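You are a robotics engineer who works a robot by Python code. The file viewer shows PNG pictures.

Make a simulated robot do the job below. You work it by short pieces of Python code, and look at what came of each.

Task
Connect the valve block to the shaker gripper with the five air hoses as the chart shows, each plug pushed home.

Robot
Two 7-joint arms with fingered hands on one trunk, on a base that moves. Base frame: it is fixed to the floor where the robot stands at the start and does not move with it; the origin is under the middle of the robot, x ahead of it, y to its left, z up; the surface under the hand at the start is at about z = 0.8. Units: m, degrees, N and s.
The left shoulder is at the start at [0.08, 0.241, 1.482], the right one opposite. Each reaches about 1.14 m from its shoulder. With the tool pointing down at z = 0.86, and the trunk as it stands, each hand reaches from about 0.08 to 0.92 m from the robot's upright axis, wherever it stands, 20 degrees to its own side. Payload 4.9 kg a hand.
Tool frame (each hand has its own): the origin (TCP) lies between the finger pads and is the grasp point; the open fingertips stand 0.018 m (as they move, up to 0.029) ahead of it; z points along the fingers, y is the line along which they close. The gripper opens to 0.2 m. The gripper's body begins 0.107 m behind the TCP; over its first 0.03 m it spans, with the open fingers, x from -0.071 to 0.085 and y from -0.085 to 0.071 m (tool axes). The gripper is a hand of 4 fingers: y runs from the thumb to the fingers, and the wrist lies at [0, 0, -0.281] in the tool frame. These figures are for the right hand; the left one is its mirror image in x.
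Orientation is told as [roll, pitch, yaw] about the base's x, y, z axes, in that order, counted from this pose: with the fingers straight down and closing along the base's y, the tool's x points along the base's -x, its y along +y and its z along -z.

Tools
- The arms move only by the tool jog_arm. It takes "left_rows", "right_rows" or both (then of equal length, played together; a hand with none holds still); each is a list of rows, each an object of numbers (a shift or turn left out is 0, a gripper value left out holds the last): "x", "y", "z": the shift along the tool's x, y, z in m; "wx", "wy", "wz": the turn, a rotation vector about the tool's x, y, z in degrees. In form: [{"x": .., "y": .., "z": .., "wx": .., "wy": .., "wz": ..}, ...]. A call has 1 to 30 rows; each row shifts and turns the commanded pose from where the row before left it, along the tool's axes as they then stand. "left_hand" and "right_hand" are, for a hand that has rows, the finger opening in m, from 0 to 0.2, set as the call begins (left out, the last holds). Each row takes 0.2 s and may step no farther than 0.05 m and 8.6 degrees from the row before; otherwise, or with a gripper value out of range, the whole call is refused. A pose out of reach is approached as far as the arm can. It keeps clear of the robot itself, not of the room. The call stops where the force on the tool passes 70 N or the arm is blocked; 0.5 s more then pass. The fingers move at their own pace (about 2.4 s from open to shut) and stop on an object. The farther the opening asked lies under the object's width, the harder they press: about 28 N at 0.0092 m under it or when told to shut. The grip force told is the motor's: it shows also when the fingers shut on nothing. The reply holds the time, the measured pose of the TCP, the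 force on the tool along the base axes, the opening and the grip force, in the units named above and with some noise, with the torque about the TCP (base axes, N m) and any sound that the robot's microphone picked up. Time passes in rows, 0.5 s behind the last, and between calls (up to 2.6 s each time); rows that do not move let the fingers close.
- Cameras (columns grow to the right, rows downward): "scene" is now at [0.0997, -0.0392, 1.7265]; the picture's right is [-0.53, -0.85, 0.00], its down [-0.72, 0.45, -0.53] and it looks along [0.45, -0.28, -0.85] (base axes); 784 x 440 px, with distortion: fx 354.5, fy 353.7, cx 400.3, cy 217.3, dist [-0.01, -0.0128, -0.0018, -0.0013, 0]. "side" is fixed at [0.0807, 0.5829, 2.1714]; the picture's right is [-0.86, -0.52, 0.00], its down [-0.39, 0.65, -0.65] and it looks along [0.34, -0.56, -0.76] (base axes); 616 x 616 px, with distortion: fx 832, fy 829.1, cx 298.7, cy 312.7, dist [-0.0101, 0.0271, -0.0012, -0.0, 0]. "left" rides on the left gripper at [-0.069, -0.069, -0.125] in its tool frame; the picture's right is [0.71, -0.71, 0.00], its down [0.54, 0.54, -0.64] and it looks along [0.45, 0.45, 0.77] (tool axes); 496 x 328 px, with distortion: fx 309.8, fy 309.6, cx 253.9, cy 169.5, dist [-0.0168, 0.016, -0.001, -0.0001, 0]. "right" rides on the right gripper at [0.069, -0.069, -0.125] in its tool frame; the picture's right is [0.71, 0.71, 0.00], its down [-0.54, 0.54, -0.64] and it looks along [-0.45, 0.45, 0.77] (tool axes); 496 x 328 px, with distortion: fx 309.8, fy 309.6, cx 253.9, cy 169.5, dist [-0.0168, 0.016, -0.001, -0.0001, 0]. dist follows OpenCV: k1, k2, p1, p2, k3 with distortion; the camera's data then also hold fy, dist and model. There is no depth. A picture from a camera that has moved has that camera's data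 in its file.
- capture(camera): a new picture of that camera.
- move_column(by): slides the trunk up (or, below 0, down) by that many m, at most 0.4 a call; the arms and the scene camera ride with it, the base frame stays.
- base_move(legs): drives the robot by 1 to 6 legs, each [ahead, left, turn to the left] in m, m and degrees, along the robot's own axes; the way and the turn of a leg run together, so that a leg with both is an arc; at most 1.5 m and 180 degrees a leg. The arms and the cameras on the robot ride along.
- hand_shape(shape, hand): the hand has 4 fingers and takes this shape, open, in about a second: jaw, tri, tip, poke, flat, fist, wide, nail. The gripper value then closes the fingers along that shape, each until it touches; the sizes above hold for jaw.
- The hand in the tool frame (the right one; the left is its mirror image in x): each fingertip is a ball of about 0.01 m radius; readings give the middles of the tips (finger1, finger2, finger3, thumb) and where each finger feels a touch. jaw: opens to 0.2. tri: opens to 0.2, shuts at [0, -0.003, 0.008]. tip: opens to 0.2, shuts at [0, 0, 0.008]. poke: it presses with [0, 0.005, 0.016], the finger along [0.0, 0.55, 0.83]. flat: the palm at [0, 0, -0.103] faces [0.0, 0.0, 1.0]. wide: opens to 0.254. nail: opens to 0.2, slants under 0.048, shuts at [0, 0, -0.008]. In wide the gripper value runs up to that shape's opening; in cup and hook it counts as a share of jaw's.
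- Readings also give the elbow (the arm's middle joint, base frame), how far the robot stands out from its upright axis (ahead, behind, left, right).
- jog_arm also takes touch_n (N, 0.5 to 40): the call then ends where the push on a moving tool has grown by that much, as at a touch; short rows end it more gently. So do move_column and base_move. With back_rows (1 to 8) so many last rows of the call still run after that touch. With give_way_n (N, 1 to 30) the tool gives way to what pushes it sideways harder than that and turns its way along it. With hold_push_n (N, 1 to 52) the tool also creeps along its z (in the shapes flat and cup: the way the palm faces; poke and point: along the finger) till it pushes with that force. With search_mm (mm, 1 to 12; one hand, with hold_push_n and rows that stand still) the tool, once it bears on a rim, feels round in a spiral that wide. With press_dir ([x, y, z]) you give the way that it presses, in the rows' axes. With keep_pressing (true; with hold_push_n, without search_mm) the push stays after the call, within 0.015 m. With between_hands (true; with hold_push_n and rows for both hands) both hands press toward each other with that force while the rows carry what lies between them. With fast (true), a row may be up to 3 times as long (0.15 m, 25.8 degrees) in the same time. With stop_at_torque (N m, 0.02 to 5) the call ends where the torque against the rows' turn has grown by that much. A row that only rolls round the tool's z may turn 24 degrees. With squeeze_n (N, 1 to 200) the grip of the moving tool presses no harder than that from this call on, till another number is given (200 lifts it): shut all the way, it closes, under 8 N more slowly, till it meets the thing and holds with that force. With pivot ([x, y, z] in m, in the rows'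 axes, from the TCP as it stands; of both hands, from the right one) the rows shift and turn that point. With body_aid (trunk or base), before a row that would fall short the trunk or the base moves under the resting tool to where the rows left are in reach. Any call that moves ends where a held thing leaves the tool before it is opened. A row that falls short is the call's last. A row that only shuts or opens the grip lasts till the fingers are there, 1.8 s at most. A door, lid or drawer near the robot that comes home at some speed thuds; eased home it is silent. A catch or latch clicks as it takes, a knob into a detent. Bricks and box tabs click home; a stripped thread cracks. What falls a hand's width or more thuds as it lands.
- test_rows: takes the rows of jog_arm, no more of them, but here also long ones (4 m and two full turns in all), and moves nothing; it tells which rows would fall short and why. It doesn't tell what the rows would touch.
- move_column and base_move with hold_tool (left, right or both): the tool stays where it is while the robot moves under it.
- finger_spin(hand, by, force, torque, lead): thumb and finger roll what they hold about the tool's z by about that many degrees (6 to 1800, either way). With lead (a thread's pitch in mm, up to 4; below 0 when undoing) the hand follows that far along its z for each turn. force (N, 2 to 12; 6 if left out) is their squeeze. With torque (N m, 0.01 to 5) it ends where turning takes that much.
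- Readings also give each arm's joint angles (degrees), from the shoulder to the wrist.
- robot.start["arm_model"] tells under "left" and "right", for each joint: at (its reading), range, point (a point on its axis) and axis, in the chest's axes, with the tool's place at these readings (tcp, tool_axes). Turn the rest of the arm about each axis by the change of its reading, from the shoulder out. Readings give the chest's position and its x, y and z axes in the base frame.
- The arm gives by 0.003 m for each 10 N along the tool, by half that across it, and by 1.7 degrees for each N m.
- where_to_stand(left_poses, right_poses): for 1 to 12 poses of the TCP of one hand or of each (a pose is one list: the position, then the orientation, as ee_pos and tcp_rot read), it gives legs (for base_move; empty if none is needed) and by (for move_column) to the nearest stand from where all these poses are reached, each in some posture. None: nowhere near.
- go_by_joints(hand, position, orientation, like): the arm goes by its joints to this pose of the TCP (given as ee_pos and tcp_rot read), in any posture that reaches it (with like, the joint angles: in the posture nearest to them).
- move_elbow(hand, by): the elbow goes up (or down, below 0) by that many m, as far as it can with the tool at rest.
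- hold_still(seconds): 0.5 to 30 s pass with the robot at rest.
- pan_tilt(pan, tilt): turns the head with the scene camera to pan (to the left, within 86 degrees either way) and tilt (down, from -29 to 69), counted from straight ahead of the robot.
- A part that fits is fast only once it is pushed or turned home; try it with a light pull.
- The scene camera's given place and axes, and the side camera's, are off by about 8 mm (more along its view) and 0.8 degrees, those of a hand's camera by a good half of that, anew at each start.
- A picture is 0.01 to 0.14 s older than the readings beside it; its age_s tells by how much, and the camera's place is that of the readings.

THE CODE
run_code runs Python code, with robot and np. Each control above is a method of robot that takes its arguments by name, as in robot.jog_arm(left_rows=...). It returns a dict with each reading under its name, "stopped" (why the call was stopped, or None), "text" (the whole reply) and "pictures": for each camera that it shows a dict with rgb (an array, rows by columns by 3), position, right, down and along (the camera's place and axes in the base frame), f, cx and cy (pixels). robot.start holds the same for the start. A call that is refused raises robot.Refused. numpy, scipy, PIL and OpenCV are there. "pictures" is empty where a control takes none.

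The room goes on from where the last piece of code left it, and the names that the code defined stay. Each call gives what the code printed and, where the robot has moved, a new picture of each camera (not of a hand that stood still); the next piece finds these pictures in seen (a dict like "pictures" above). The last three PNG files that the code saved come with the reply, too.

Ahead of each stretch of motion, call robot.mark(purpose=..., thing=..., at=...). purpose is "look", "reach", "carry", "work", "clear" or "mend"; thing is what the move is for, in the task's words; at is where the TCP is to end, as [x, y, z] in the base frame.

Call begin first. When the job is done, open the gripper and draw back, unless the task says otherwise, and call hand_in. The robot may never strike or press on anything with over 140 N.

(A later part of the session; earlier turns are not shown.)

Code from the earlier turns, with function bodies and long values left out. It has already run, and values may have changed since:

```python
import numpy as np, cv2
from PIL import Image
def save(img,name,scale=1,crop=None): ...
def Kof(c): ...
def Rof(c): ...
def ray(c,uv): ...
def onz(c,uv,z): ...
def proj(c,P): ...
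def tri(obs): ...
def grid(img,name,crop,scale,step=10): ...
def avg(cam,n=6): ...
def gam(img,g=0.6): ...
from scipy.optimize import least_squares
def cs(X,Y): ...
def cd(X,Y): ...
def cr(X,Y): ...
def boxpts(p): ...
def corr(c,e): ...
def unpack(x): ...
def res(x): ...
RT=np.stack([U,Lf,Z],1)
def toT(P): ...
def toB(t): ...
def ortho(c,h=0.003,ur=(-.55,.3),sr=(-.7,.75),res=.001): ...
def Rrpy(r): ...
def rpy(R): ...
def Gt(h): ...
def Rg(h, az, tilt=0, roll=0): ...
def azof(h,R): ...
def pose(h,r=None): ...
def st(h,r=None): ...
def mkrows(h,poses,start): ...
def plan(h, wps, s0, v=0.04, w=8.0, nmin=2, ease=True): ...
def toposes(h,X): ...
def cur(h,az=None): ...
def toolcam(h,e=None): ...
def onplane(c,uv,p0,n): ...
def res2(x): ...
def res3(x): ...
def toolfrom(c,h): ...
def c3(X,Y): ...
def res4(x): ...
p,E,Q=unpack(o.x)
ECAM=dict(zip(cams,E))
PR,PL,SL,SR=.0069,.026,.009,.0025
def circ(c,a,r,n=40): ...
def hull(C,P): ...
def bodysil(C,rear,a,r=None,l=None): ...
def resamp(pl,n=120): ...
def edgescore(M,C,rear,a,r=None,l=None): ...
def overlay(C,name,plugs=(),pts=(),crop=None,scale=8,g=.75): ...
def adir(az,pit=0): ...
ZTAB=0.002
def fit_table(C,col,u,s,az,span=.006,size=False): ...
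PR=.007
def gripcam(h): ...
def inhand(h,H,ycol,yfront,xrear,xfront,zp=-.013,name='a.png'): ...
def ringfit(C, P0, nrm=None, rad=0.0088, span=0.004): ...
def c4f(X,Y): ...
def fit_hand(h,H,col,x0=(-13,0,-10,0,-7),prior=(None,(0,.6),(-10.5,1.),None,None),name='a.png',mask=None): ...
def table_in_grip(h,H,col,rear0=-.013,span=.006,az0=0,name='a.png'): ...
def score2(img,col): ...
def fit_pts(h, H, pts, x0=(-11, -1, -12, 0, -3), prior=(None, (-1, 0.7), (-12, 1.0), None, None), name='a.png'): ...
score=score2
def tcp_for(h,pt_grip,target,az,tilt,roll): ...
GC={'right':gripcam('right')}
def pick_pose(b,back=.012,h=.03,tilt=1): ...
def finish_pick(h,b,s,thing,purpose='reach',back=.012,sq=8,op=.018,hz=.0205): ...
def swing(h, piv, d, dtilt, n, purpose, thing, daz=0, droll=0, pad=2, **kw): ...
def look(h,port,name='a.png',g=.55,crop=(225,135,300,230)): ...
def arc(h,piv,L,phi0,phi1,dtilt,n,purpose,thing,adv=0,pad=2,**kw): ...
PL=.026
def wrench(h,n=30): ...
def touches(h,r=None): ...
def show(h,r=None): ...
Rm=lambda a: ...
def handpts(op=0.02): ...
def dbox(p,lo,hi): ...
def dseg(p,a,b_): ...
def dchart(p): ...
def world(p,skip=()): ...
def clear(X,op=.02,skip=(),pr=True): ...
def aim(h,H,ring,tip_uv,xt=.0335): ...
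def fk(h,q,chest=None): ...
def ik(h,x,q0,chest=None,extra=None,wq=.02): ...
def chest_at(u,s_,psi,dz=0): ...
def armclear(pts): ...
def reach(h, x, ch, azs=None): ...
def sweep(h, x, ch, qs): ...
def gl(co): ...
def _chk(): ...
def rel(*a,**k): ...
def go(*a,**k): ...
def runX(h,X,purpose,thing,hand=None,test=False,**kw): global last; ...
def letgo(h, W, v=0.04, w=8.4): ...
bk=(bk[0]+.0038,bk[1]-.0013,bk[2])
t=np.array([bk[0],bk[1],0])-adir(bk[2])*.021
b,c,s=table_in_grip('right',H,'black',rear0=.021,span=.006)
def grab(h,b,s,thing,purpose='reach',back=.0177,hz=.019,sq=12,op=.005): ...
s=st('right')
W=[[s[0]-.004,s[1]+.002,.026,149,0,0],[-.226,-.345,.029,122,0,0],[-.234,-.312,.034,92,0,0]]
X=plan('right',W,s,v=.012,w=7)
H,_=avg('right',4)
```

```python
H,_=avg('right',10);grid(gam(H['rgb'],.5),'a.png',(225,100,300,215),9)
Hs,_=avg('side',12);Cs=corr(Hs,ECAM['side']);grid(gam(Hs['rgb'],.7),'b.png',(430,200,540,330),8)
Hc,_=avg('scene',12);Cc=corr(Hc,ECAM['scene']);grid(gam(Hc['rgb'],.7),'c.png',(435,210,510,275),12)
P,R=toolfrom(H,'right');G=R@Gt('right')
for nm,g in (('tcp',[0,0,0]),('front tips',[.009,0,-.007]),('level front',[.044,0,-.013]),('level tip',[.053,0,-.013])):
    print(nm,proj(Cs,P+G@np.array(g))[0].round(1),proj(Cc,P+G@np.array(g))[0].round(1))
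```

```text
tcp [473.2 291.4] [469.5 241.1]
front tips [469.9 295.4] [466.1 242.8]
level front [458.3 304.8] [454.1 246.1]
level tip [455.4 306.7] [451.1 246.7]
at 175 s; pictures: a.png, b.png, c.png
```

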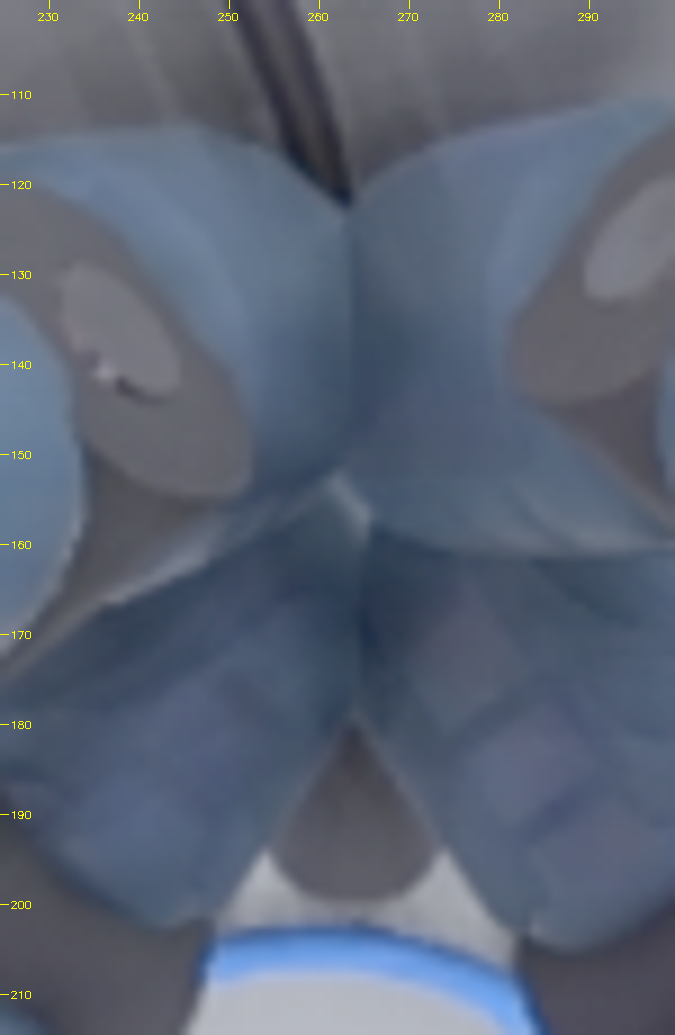

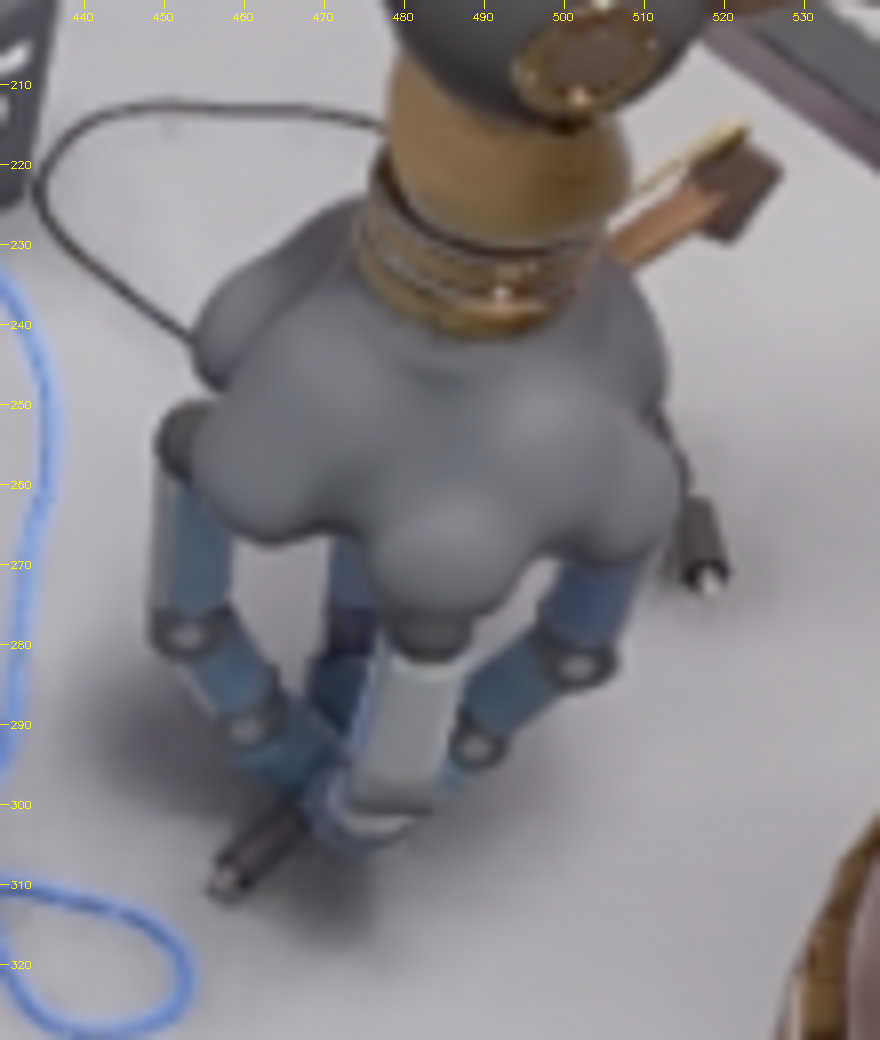

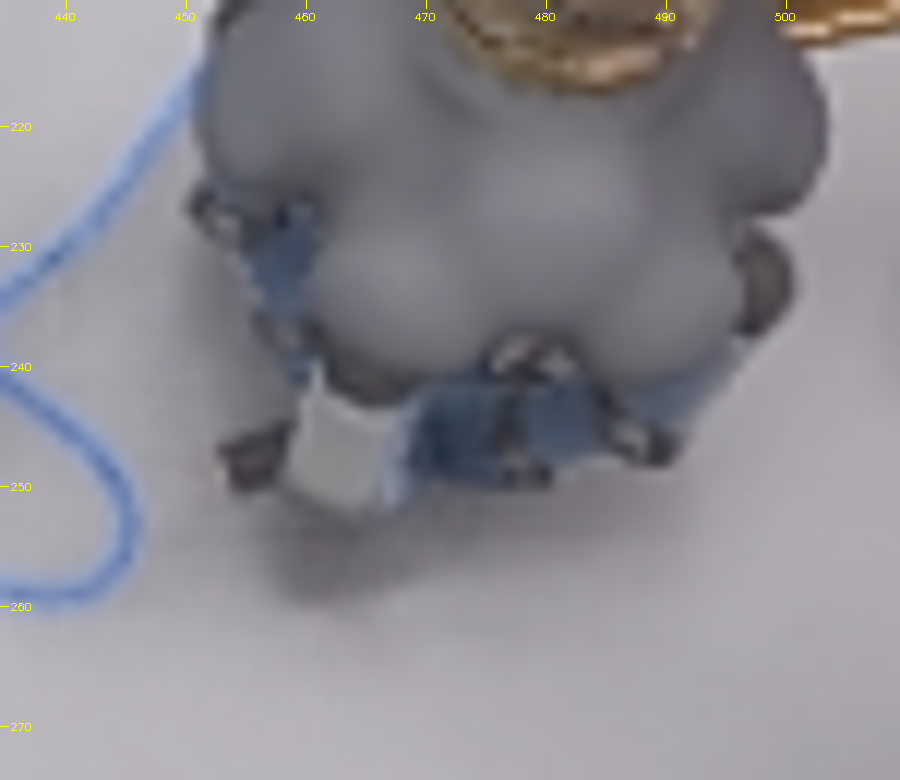

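```python
C=corr(H,ECAM['right'])
M1=score(C['rgb'],'black');M2=score(Cs['rgb'],'black')
def silmin(C_,rear,a): return bodysil(C_,rear,a)
for x0 in (.014,.016,.018,.020):
    def f(x):
        rear=P+G@np.array([x0,x[0]/1e3,x[1]/1e3]);a=G@adir(x[2],x[3]);s1=bodysil(C,rear,a)
        fr=proj(Cs,rear+a*PL)[0];rr=proj(Cs,rear+a*.008)[0]
        dd=np.array([465.5,303.2])-rr;n_=np.array([.64,.77])
        return [(s1[:,1].max()-199.8)*2,proj(C,rear+a*PL)[0][0]-264,fr[0]-458.3+x[4],fr[1]-309.3+x[5],dd@n_-x[4:]@n_,x[4]-.3,x[5]-1.2,(x[0]-1.5)]
    o=least_squares(f,[1,-15,0,-15,0,0]);x=o.x;rear=P+G@np.array([x0,x[0]/1e3,x[1]/1e3]);a=G@adir(x[2],x[3])
    print(x0,x.round(1),o.fun.round(1),'front',toT(rear+a*PL).round(4),'tip',toT(rear+a*.035).round(4))
Image.fromarray(gam(ortho(Cs,h=.005,ur=(-.36,.1),sr=(-.62,-.16),res=.0006),.8)).save('b.png')
```

```text
0.014 [  1.5 -14.1   1.5  -6.2  -0.7   2.4] [-0.2 -0.   1.1 -1.2  0.1 -1.   1.2  0. ] front [-0.237  -0.2733  0.0173] tip [-0.2376 -0.2644  0.0164]
0.016 [  1.5 -15.9   1.7  -6.5  -0.4   1.9] [-0.1 -0.   0.7 -0.7 -0.  -0.7  0.7  0. ] front [-0.2371 -0.2714  0.0154] tip [-0.2378 -0.2624  0.0144]
0.018 [  1.5 -17.4   1.9  -7.6  -0.    1.4] [-0.  -0.   0.3 -0.2 -0.1 -0.3  0.2 -0. ] front [-0.2373 -0.2694  0.0134] tip [-0.2379 -0.2605  0.0122]
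0.02 [  1.5 -15.9   2.  -15.6   0.3   1. ] [ 0.  -0.1  0.1  0.3  0.1  0.  -0.2  0. ] front [-0.2374 -0.2681  0.0113] tip [-0.238  -0.2595  0.0089]
at 175 s; pictures: b.png
```

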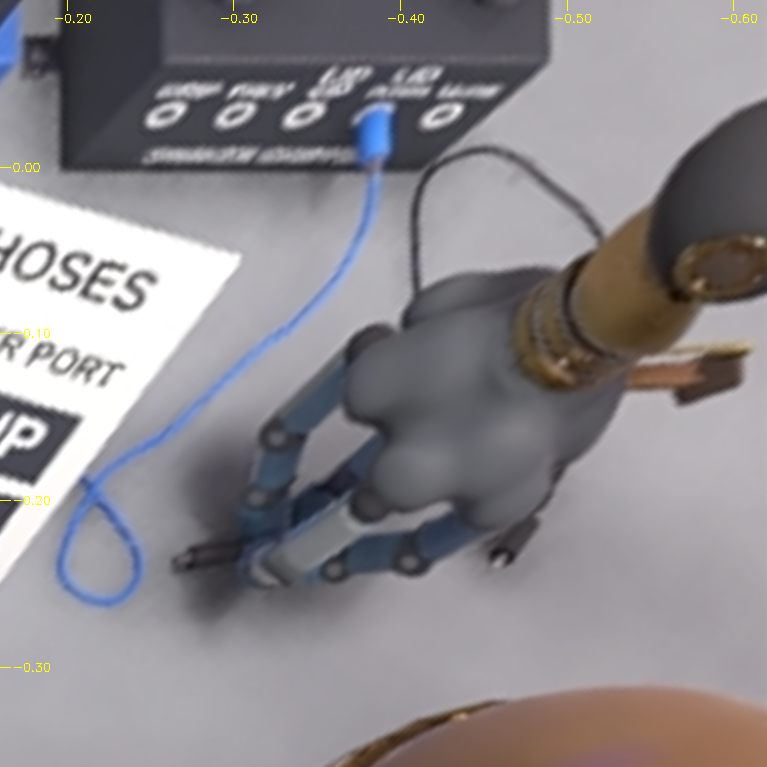

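```python
s=st('right')
W=[[-.228,-.290,.05,68,4,0],[-.203,-.268,.060,36,7,0],[-.16,-.260,.064,8,8,0],[-.12,-.263,.066,0,8,0]]
X=plan('right',W,s,v=.016,w=7);clear(X);print(len(X),runX('right',X,'','',test=True)[:40])
r=runX('right',X,'carry','black plug to FREE')
H,_=avg('right',4);grid(gam(H['rgb'],.6),'a.png',(130,0,400,280),3)
```

```text
{'table': (np.float64(20.5), 'RLdistal', 0)}
17 every row is in reach
right fingertips a
right T [-0.1213 -0.2611  0.0645  0.4846  7.7715 -0.3028] F(T) [-1.4 -0.3  0.8]  M [ 0.01 -0.02  0.02] open 0.005 grip 0.1
  j [92.6, 53.8, -112.9, 111.8, 41.9, -80.9, 5.2] elbow [-0.447 -0.556  0.4  ] stopped stopped in row 17 (right hand): the held thing left the tool; the commanded pose is now the measured one t 179.0 
  tips [[-8.3, 8.6, -8.5], [9.5, 9.1, -8.4], [9.3, -9.3, -8.2], [-9.4, -9.7, -7.5]]
  touch [None, None, None, None]
   stopped in row 17 (right hand) the held thing left the tool; the commanded pose is now the measured one
at 179 s; pictures: scene, right, side, a.png
```

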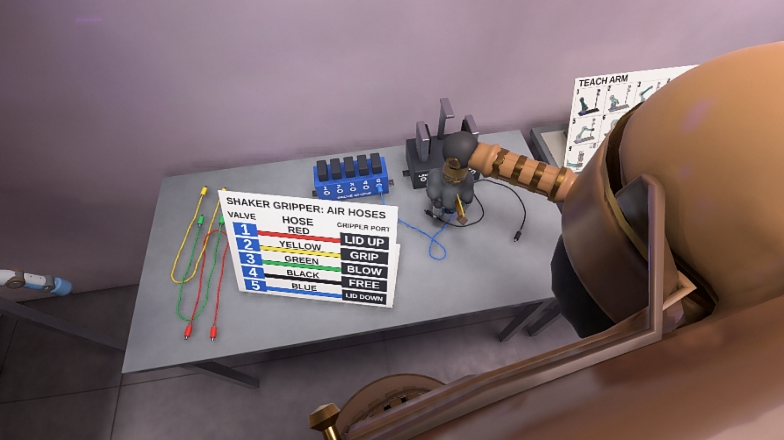

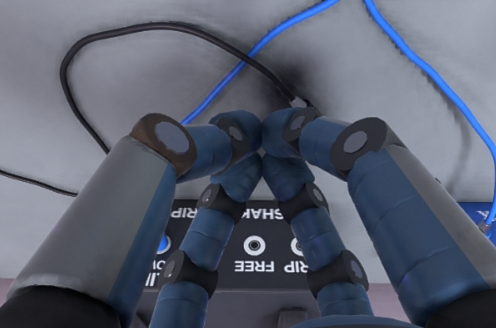

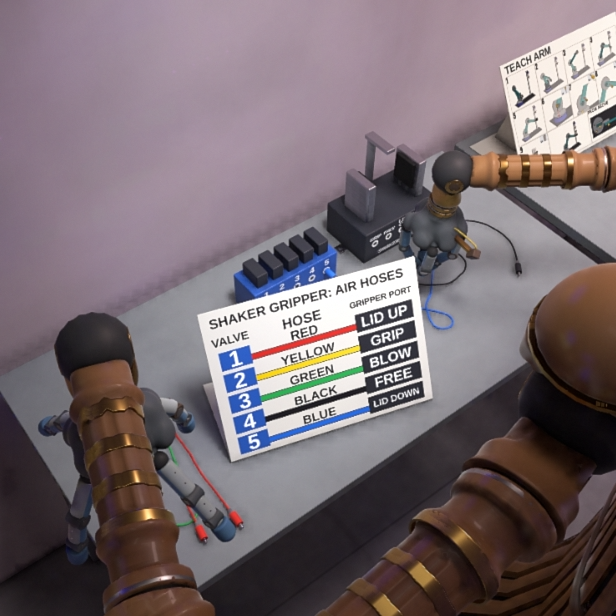

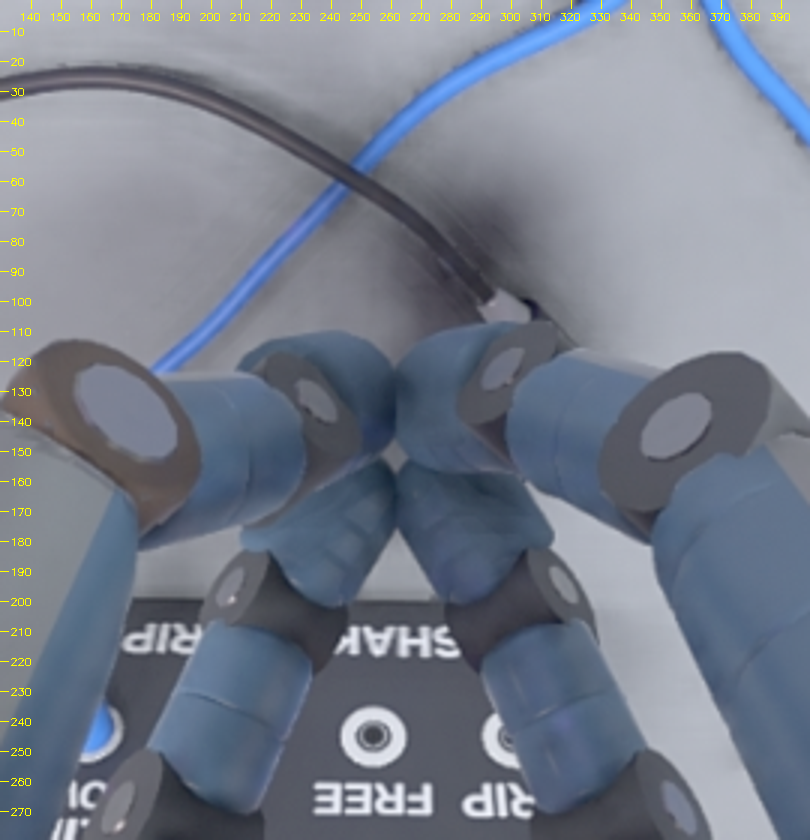

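```python
C=corr(H,ECAM['right'])
Hc,_=avg('scene',12);Cc=corr(Hc,ECAM['scene']);grid(gam(Hc['rgb'],.7),'c.png',(405,175,535,265),8)
for uv in [(292,97),(304,104),(270,72),(248,55),(205,32),(165,25)]: print('black',uv,toT(onz(C,uv,.807)).round(4))
for uv in [(182,122),(205,100),(230,73),(262,42),(300,17),(335,1)]: print('blue',uv,toT(onz(C,uv,.806)).round(4))
Image.fromarray(gam(ortho(Cc,h=.006,ur=(-.36,.1),sr=(-.62,-.06),res=.0006),.8)).save('b.png')
```

```text
black (292, 97) [-0.1212 -0.2413  0.007 ]
black (304, 104) [-0.1157 -0.2327  0.007 ]
black (270, 72) [-0.1393 -0.2566  0.007 ]
black (248, 55) [-0.1504 -0.27    0.007 ]
black (205, 32) [-0.1638 -0.294   0.007 ]
black (165, 25) [-0.1676 -0.3156  0.007 ]
blue (182, 122) [-0.0985 -0.3181  0.006 ]
blue (205, 100) [-0.1175 -0.2994  0.006 ]
blue (230, 73) [-0.1378 -0.2814  0.006 ]
blue (262, 42) [-0.1578 -0.2619  0.006 ]
blue (300, 17) [-0.1719 -0.2416  0.006 ]
blue (335, 1) [-0.1801 -0.2243  0.006 ]
at 179 s; pictures: c.png, b.png
```

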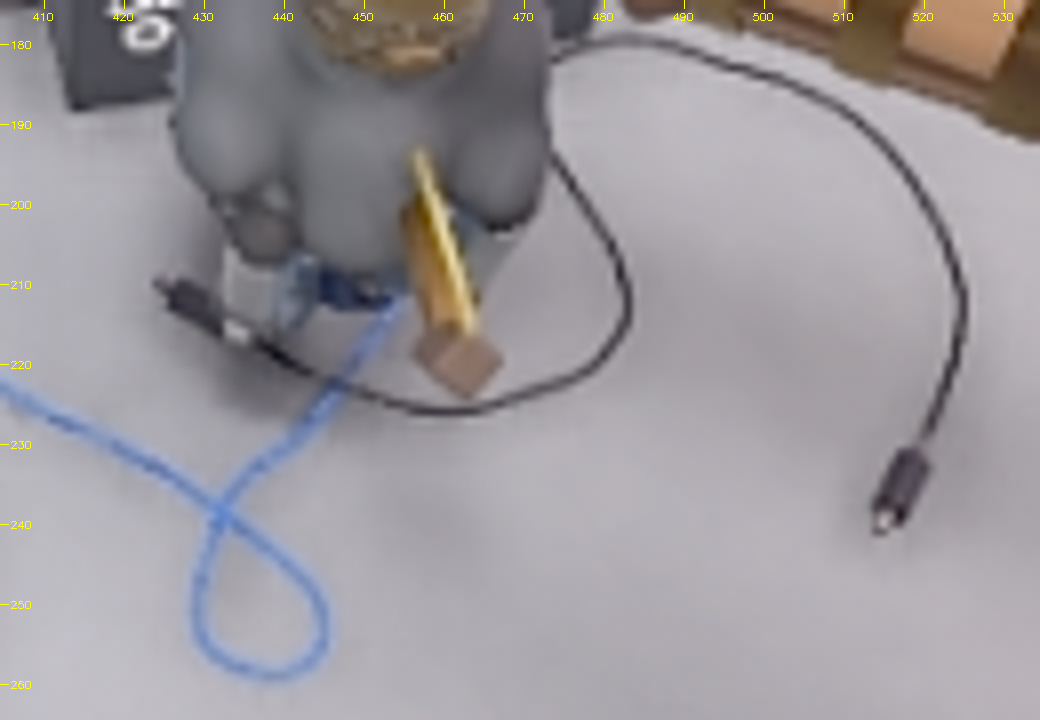

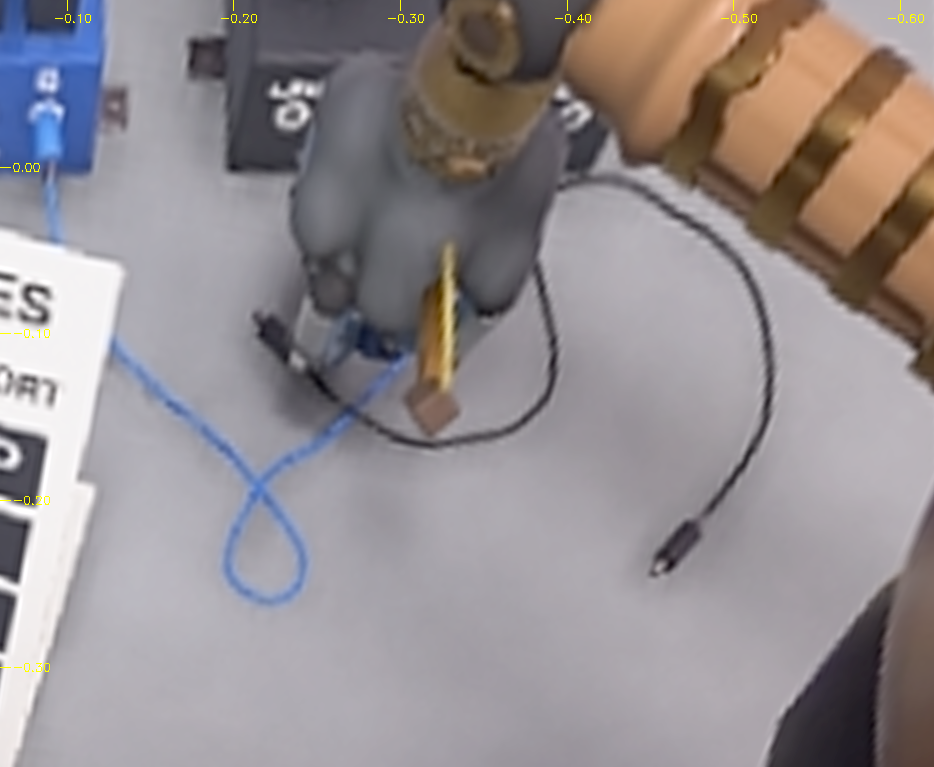

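```python
t=np.array([-.113,-.234,0])-adir(42)*.022
X=plan('right',[[t[0],t[1],.038,42,0,0]],st('right'),v=.015,w=8);clear(X)
r=runX('right',X,'mend','black plug for FREE, new grip',hand=.022)
H,_=avg('right',6)
b,c,s=table_in_grip('right',H,'black',rear0=.022,span=.006)
grid(gam(H['rgb'],.6),'b.png',(160,30,360,230),4)
```

```text
{'table': (np.float64(21.0), 'FLdistal', 7)}
right T [-0.1273 -0.2495  0.0384 41.8999  0.     -0.1414] F(T) [ 0.1 -0.4 -0.6]  M [-0.03  0.02  0.01] open 0.0218 grip 0.1
  j [82.8, 61.8, -116.8, 105.0, 54.4, -74.7, -31.3] elbow [-0.381 -0.553  0.45 ] stopped None t 180.9 
  tips [[-14.6, 15.2, -8.1], [14.6, 14.6, -8.5], [13.6, -14.6, -7.9], [-14.4, -14.5, -7.9]]
  touch [None, None, None, None]
plug rear u,s,az [-114.52 -236.28   32.58] score 0.038
tool [-0.1279 -0.2499  0.038  41.835   0.1162 -0.1247] centre in grip frame [ 31.8  -0.9 -29.1] yaw -9.3
at 181 s; pictures: scene, right, side, a.png, b.png
```

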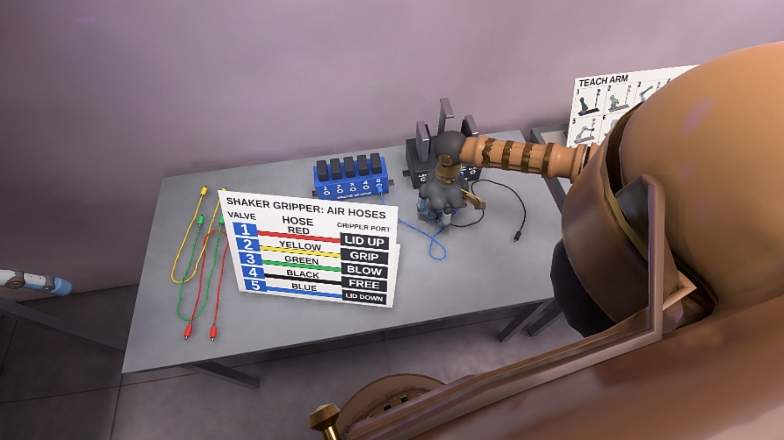

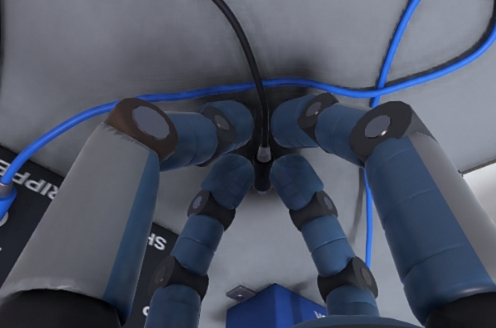

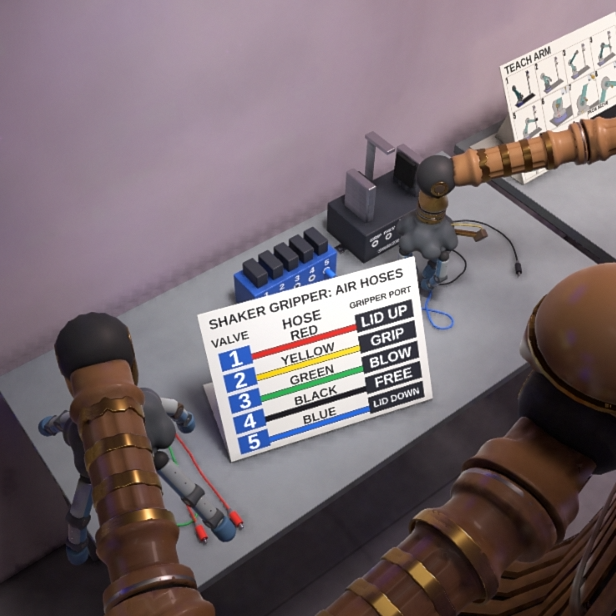

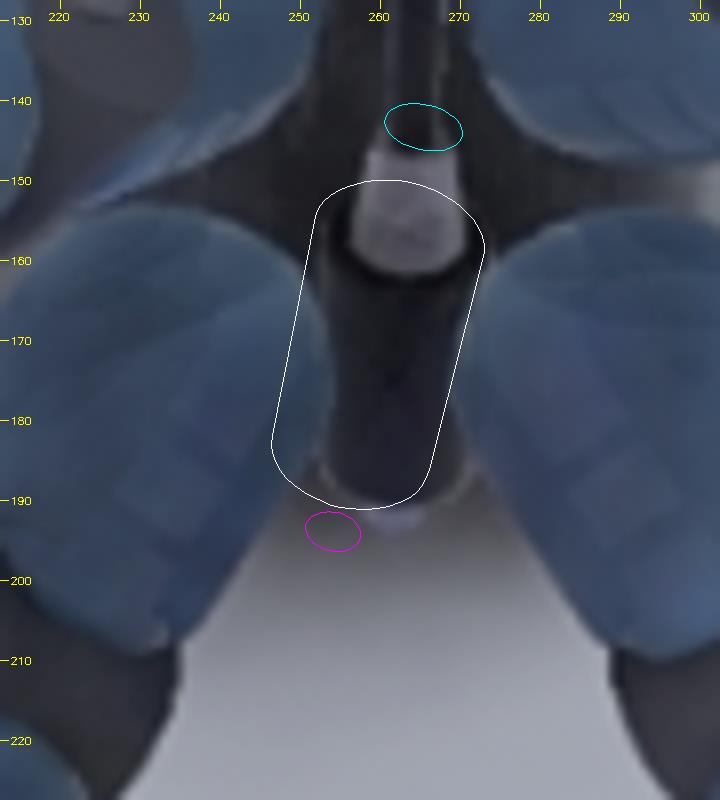

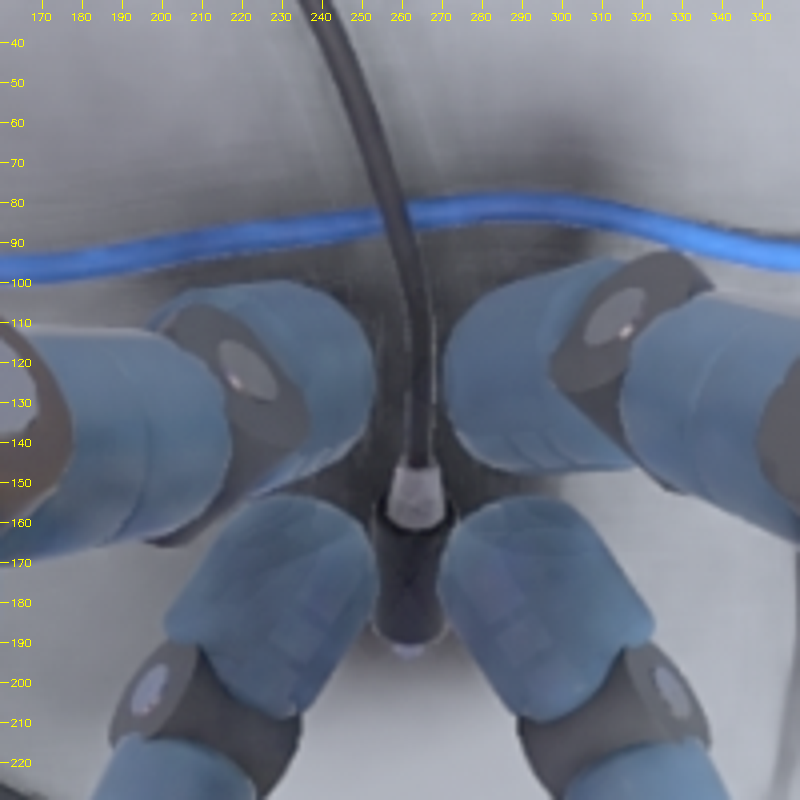

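```python
def manual_table(h,H,collar,front,name='a.png'):
    # collar: pixel of the collar's top at the rear face; front: pixel of the top of the body's front rim
    C=corr(H,ECAM[h]);P,R=toolfrom(H,h);s=np.r_[toT(P),azof(h,R)]
    r_=toT(onz(C,collar,.8+ZTAB+PR+.0046));f_=toT(onz(C,front,.8+ZTAB+2*PR-.0004));d=f_-r_;az=np.degrees(np.arctan2(d[1],d[0]))
    rear=f_-adir(az)*(PL-.0004);b=(rear[0],rear[1],az);g=(toB([b[0],b[1],ZTAB+PR])-P)@R@Gt(h)
    print('length seen',round(np.hypot(*d[:2])*1e3,1),'rear',np.round(b,4),'in grip',(g*1e3).round(1),'yaw',round(az-s[3],1))
    if name: overlay(C,name,[(toB([b[0],b[1],ZTAB+PR]),RT@adir(b[2]))])
    return b,s
b,s=manual_table('right',H,(263.6,161.7),(261.7,190.8))
C=corr(H,ECAM['right']);P,R=toolfrom(H,'right')
for uv in [(200,92),(230,87),(260,83),(290,81),(310,83)]:
    print(uv,[((onz(C,uv,.8+z_)-P)@R@Gt('right')*1e3).round(1)[:2].tolist() for z_ in (.005,.012)])
for uv in [(264.3,140),(265,120),(264,103),(259,83)]:
    print('black',uv,[((onz(C,uv,.8+z_)-P)@R@Gt('right')*1e3).round(1)[:2].tolist() for z_ in (.007,.012)])
```

```text
length seen 23.9 rear [-0.1153 -0.2362 39.5883] in grip [ 18.5   1.9 -29. ] yaw -2.2
(200, 92) [[-23.7, -34.9], [-27.1, -33.6]]
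(230, 87) [[-26.7, -17.7], [-30.0, -17.1]]
(260, 83) [[-29.1, -0.9], [-32.3, -1.0]]
(290, 81) [[-30.2, 15.7], [-33.4, 14.9]]
(310, 83) [[-29.1, 26.9], [-32.3, 25.6]]
black (264.3, 140) [[8.0, 2.2], [4.5, 2.0]]
black (265, 120) [[-6.5, 2.3], [-9.5, 2.1]]
black (264, 103) [[-17.8, 1.5], [-20.4, 1.4]]
black (259, 83) [[-30.0, -1.4], [-32.3, -1.5]]
at 181 s; pictures: a.png
```

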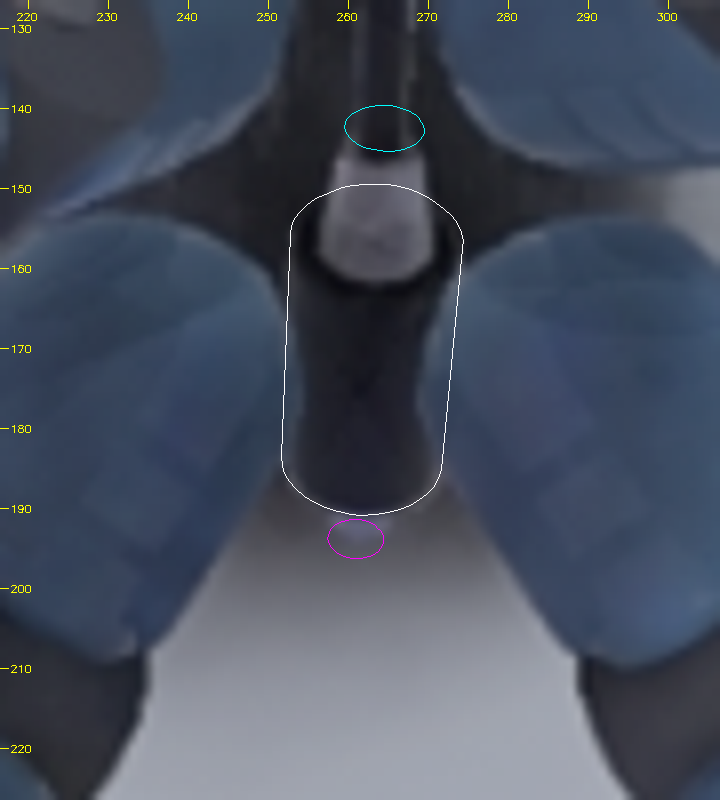

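```python
b=(b[0],b[1],41.)
grab('right',b,s,'black plug for FREE, new grip','mend',back=.020,hz=.0195,sq=12,op=.006)
H,_=avg('right',4);grid(gam(H['rgb'],.5),'a.png',(190,70,330,260),5)
```

```text
right T [-0.1299 -0.2479  0.0206 41.3    -0.      0.    ] F(T) [-0.3  0.2  0.1]  M [0.02 0.02 0.  ] open 0.0219 grip 0.1
  j [82.7, 60.5, -117.7, 103.2, 53.3, -73.5, -31.2] elbow [-0.384 -0.55   0.441] stopped None t 181.8 
  tips [[-14.6, 15.2, -8.1], [14.6, 14.6, -8.5], [13.6, -14.6, -7.9], [-14.4, -14.5, -7.9]]
  touch [None, None, None, None]
right T [-0.1298 -0.248   0.0211 41.3     0.0707 -0.0707] F(T) [0.1 0.  0.3] mean M [ 0.03 -0.02  0.05] open 0.0077 grip 3.4
  j [82.7, 60.5, -117.7, 103.3, 53.2, -73.5, -31.2] elbow [-0.384 -0.55   0.441] stopped None t 183.7 
  tips [[-9.2, 11.0, -7.6], [9.3, 10.9, -7.2], [6.4, -8.1, -7.0], [-8.0, -7.6, -6.7]]
  touch [None, [11.7, 4.5, -10.0], [7.2, -4.8, -8.8], None]
at 184 s; pictures: scene, right, side, a.png
```

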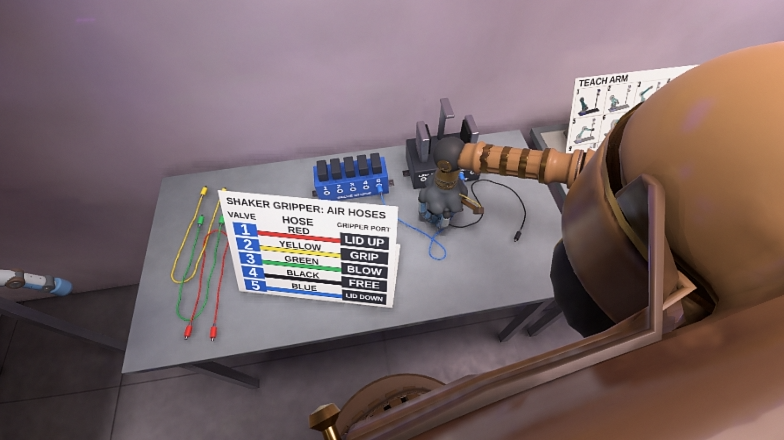

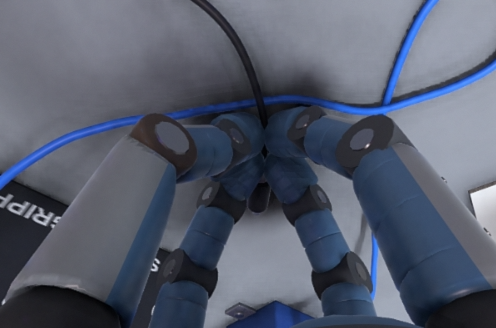

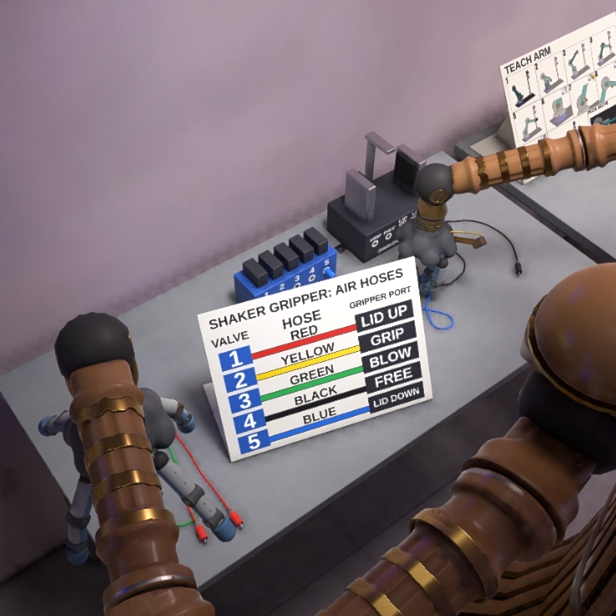

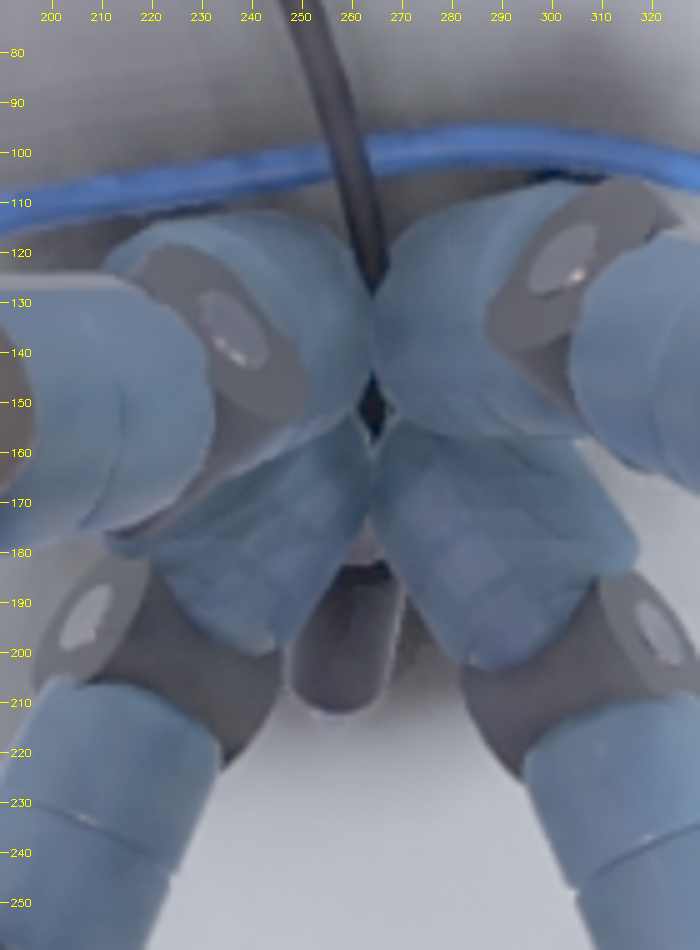

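```python
r=rel('right',[[0,0,0]]*3,'mend','black plug for FREE, new grip',hand=0.,squeeze_n=12)
H,_=avg('right',4);grid(gam(H['rgb'],.5),'a.png',(190,70,330,260),5)
```

```text
right T [-0.1298 -0.248   0.0211 41.3     0.0707 -0.0707] F(T) [-0.   0.3  0.1] mean M [ 0.05 -0.04 -0.04] open 0.0065 grip 5.8
  j [82.7, 60.5, -117.7, 103.3, 53.2, -73.5, -31.2] elbow [-0.384 -0.55   0.441] stopped None t 184.5 
  tips [[-8.3, 10.1, -8.1], [8.5, 9.3, -7.2], [6.1, -8.5, -6.6], [-8.6, -8.0, -8.0]]
  touch [None, [10.9, 3.0, -9.6], [6.3, -5.6, -8.9], None]
at 185 s; pictures: scene, side, a.png
```

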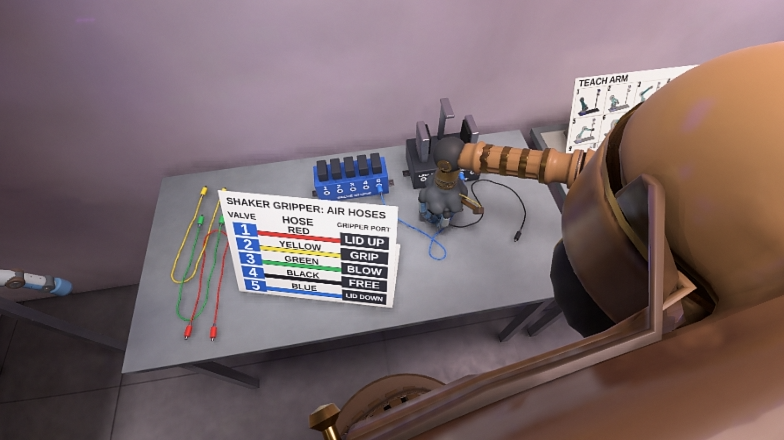

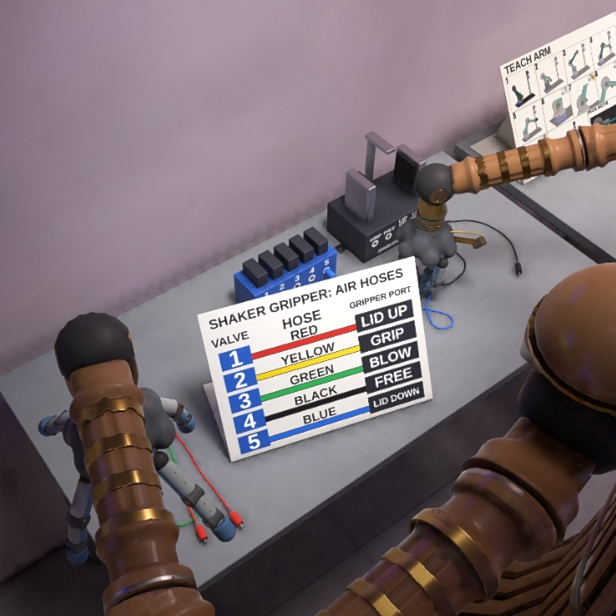

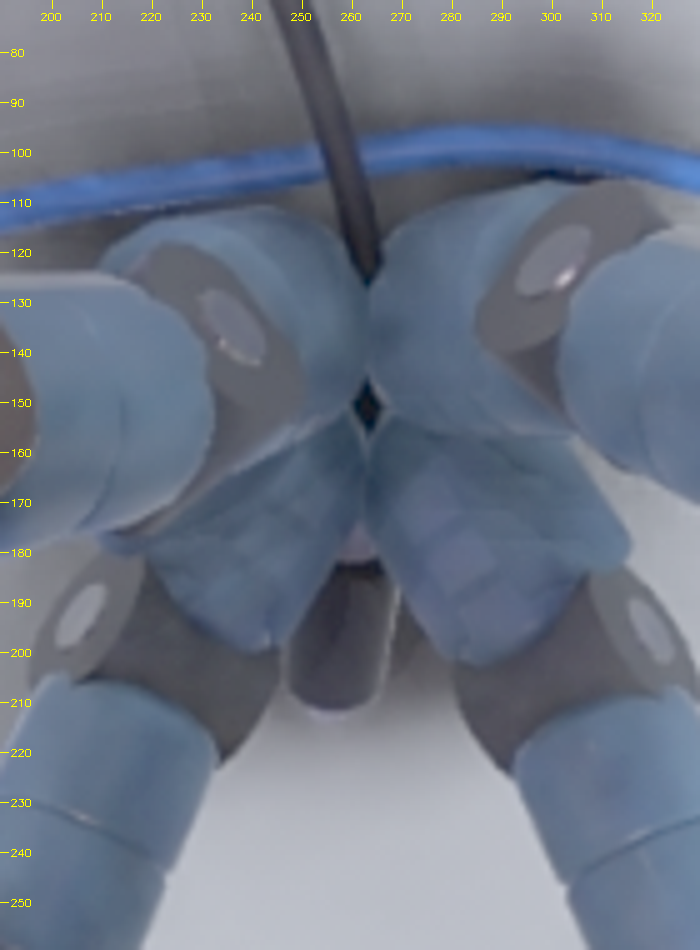

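```python
s=st('right')
X=plan('right',[[s[0]+.002,s[1]+.001,.030,39,3,0],[-.115,-.256,.042,20,7,0]],s,v=.008,w=5);clear(X)
r=runX('right',X,'carry','black plug to FREE')
H,_=avg('right',4);grid(gam(H['rgb'],.5),'a.png',(190,70,330,260),5)
```

```text
{'table': (np.float64(6.6), 'RLdistal', 0)}
right T [-0.1163 -0.256   0.0415 19.7848  6.7847  0.2724] F(T) [ 0.2 -0.   0. ]  M [-0.02 -0.02  0.02] open 0.007 grip 4.9
  j [90.1, 56.4, -114.9, 107.6, 46.5, -74.3, -13.7] elbow [-0.431 -0.558  0.416] stopped None t 186.5 
  tips [[-8.3, 10.1, -8.1], [8.5, 9.3, -7.2], [6.1, -8.5, -6.6], [-8.5, -8.2, -6.7]]
  touch [None, [10.4, 3.5, -10.0], [7.3, -5.9, -9.2], None]
at 187 s; pictures: scene, right, side, a.png
```

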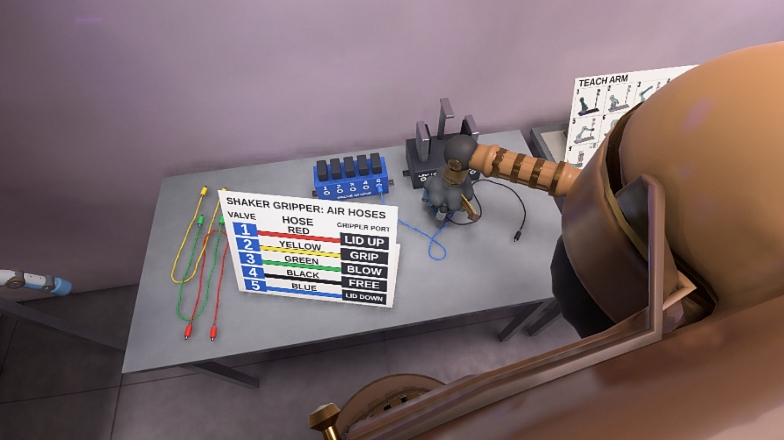

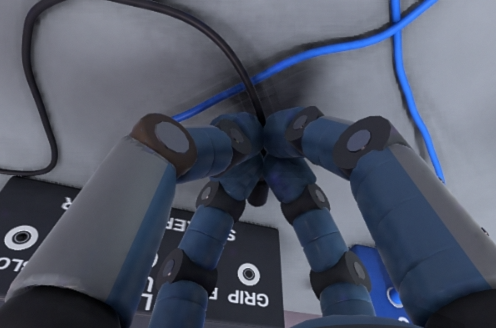

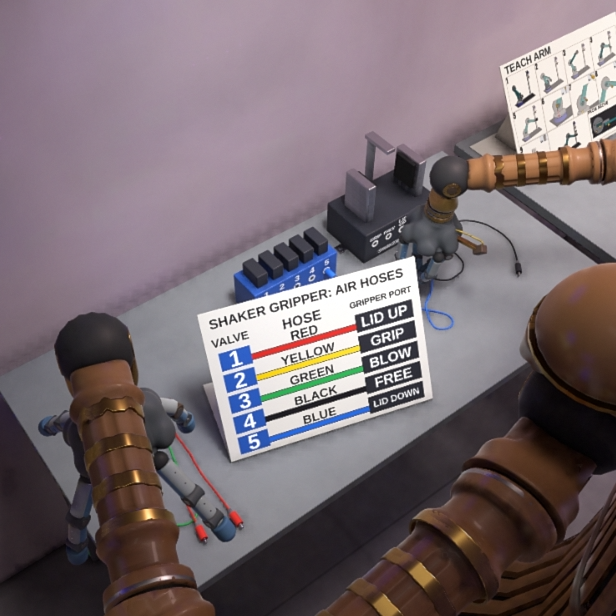

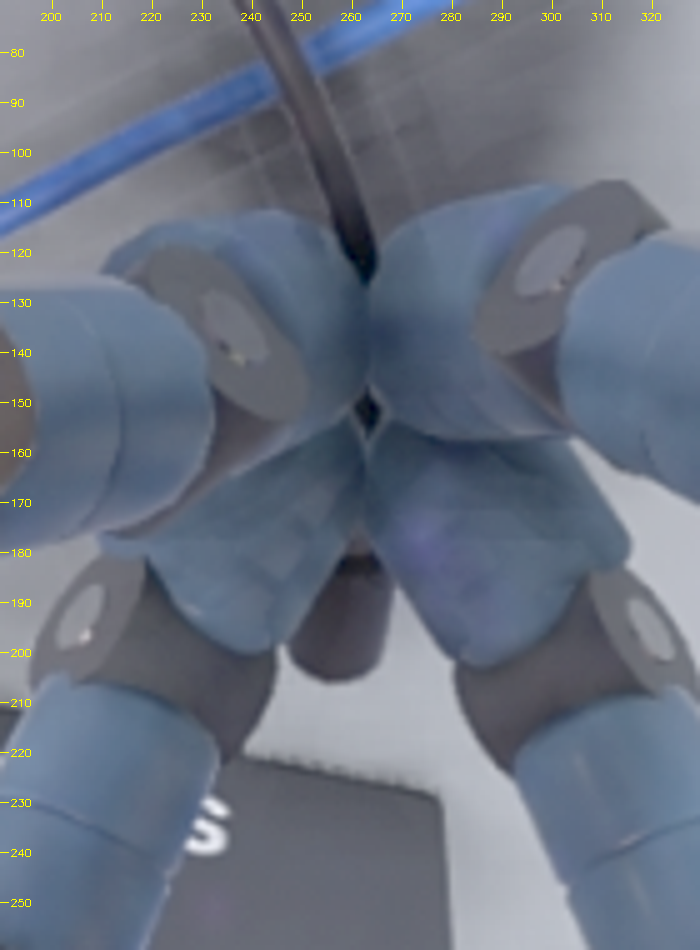

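```python
def inhand2(h,H,collar,front,zp=-.010,xp=.0095,name='a.png',pr=True):
    c=dict(GC[h]);c['rgb']=H['rgb']
    def f(x):
        rear=x[:3]/1e3;a=adir(x[3],x[4]);up=np.cross(a,np.cross([0,0,1],a));up/=np.linalg.norm(up)
        r1=proj(c,circ(rear,a,.0046));f1=proj(c,circ(rear+a*(PL-.0004),a,PR-.0002))
        k=(xp-rear[0])/a[0]
        return [r1[:,1].max()-collar[1],f1[:,1].max()-front[1],proj(c,rear)[0][0]-collar[0],proj(c,rear+a*PL)[0][0]-front[0],((rear+a*k)[2]-zp)*1e3]
    x=least_squares(f,[18,0,-13,0,0]).x;rear=x[:3]/1e3;a=adir(x[3],x[4]);tip=rear+a*(PL+SL)
    if pr: print('in hand: rear',x[:3].round(1),'yaw,pitch',x[3:].round(1),'tip',(tip*1e3).round(1),'tip px',proj(c,tip)[0].round(1))
    if name: overlay(c,name,[(rear,a)])
    return rear,a,tip
for zp in (-.009,-.012): inhand2('right',H,(260.6,180.7),(256.6,206),zp,name=None)
rear,a,tipg=inhand2('right',H,(260.6,180.7),(256.6,206),-.0105)
g2=toT(Q['g2']);pre=tcp_for('right',tipg,g2+[-.012,0,0],6,15,0);print(np.round(pre,4));clear([pre,np.array(pre)+[.028,0,0,0,0,0]])
```

```text
in hand: rear [ 19.5  -0.3 -11.2] yaw,pitch [ -5.3 -12.3] tip [ 53.5  -3.5 -18.7] tip px [255.4 204.5]
in hand: rear [ 22.7  -0.2 -14.6] yaw,pitch [ -5.4 -11.3] tip [ 56.9  -3.5 -21.5] tip px [255.4 204.8]
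in hand: rear [ 21.1  -0.3 -12.9] yaw,pitch [ -5.4 -11.8] tip [ 55.2  -3.5 -20.1] tip px [255.4 204.6]
[-0.0723 -0.2683  0.0561  6.     15.      0.    ]
{'gripbox': (np.float64(3.9), 'FRmiddle', 1), 'table': (np.float64(36.5), 'RLdistal', 0), 'g4': (np.float64(38.4), 'RRmiddle', 1)}
at 187 s; pictures: a.png
```

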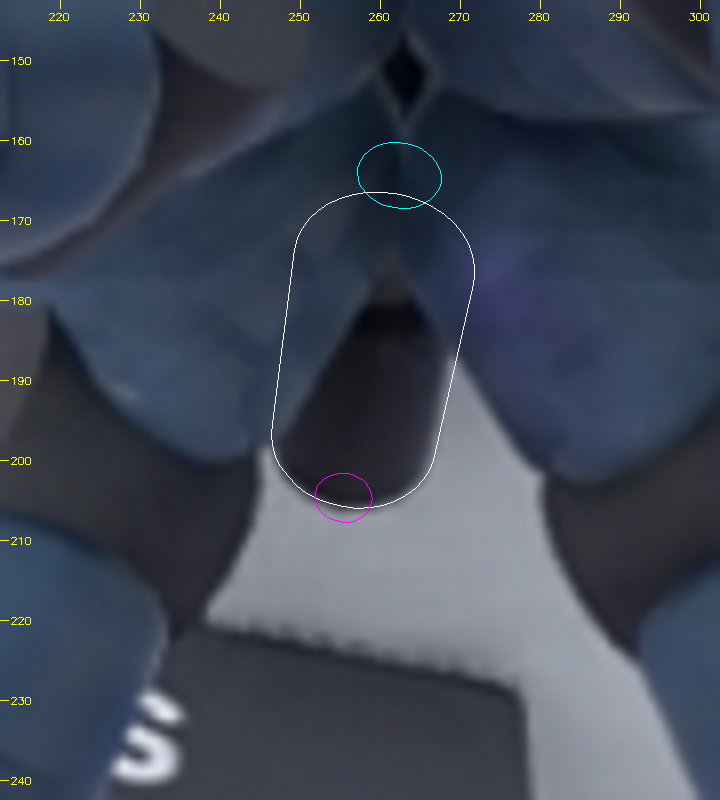

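```python
pre=tcp_for('right',tipg,g2+[-.012,0,0],6,13,0)
X=plan('right',[[-.095,-.265,.054,10,11,0],pre],st('right'),v=.012,w=5);clear(X)
r=runX('right',X,'carry','black plug to FREE')
H,g_,P,R=look('right','g2',crop=(225,155,300,245))
Hs,_=avg('side',12);Cs=corr(Hs,ECAM['side']);grid(gam(Hs['rgb'],.6),'b.png',(365,215,445,295),10)
```

```text
{'gripbox': (np.float64(29.4), 'FRmiddle', 6), 'table': (np.float64(25.2), 'RRdistal', 0)}
right T [-0.0728 -0.2687  0.0577  5.8516 13.0531 -0.0148] F(T) [ 0.1 -0.1 -0.6]  M [-0.01  0.04  0.02] open 0.007 grip 5.0
  j [91.4, 53.7, -111.2, 107.1, 40.2, -73.9, -2.6] elbow [-0.44  -0.55   0.402] stopped None t 188.4 
  tips [[-8.3, 10.1, -8.1], [8.5, 9.3, -7.2], [6.1, -8.5, -6.6], [-8.5, -8.2, -6.7]]
  touch [None, [10.3, 3.3, -9.4], [6.4, -5.4, -7.8], None]
ring [-0.0017 -0.2655  0.0503] r 9.21 px [255.4 214.3] score 0.311
[-0.0737 -0.2696  0.0571] [ 5.9971 13.1301  0.0211]
at 188 s; pictures: scene, right, side, a.png, b.png
```

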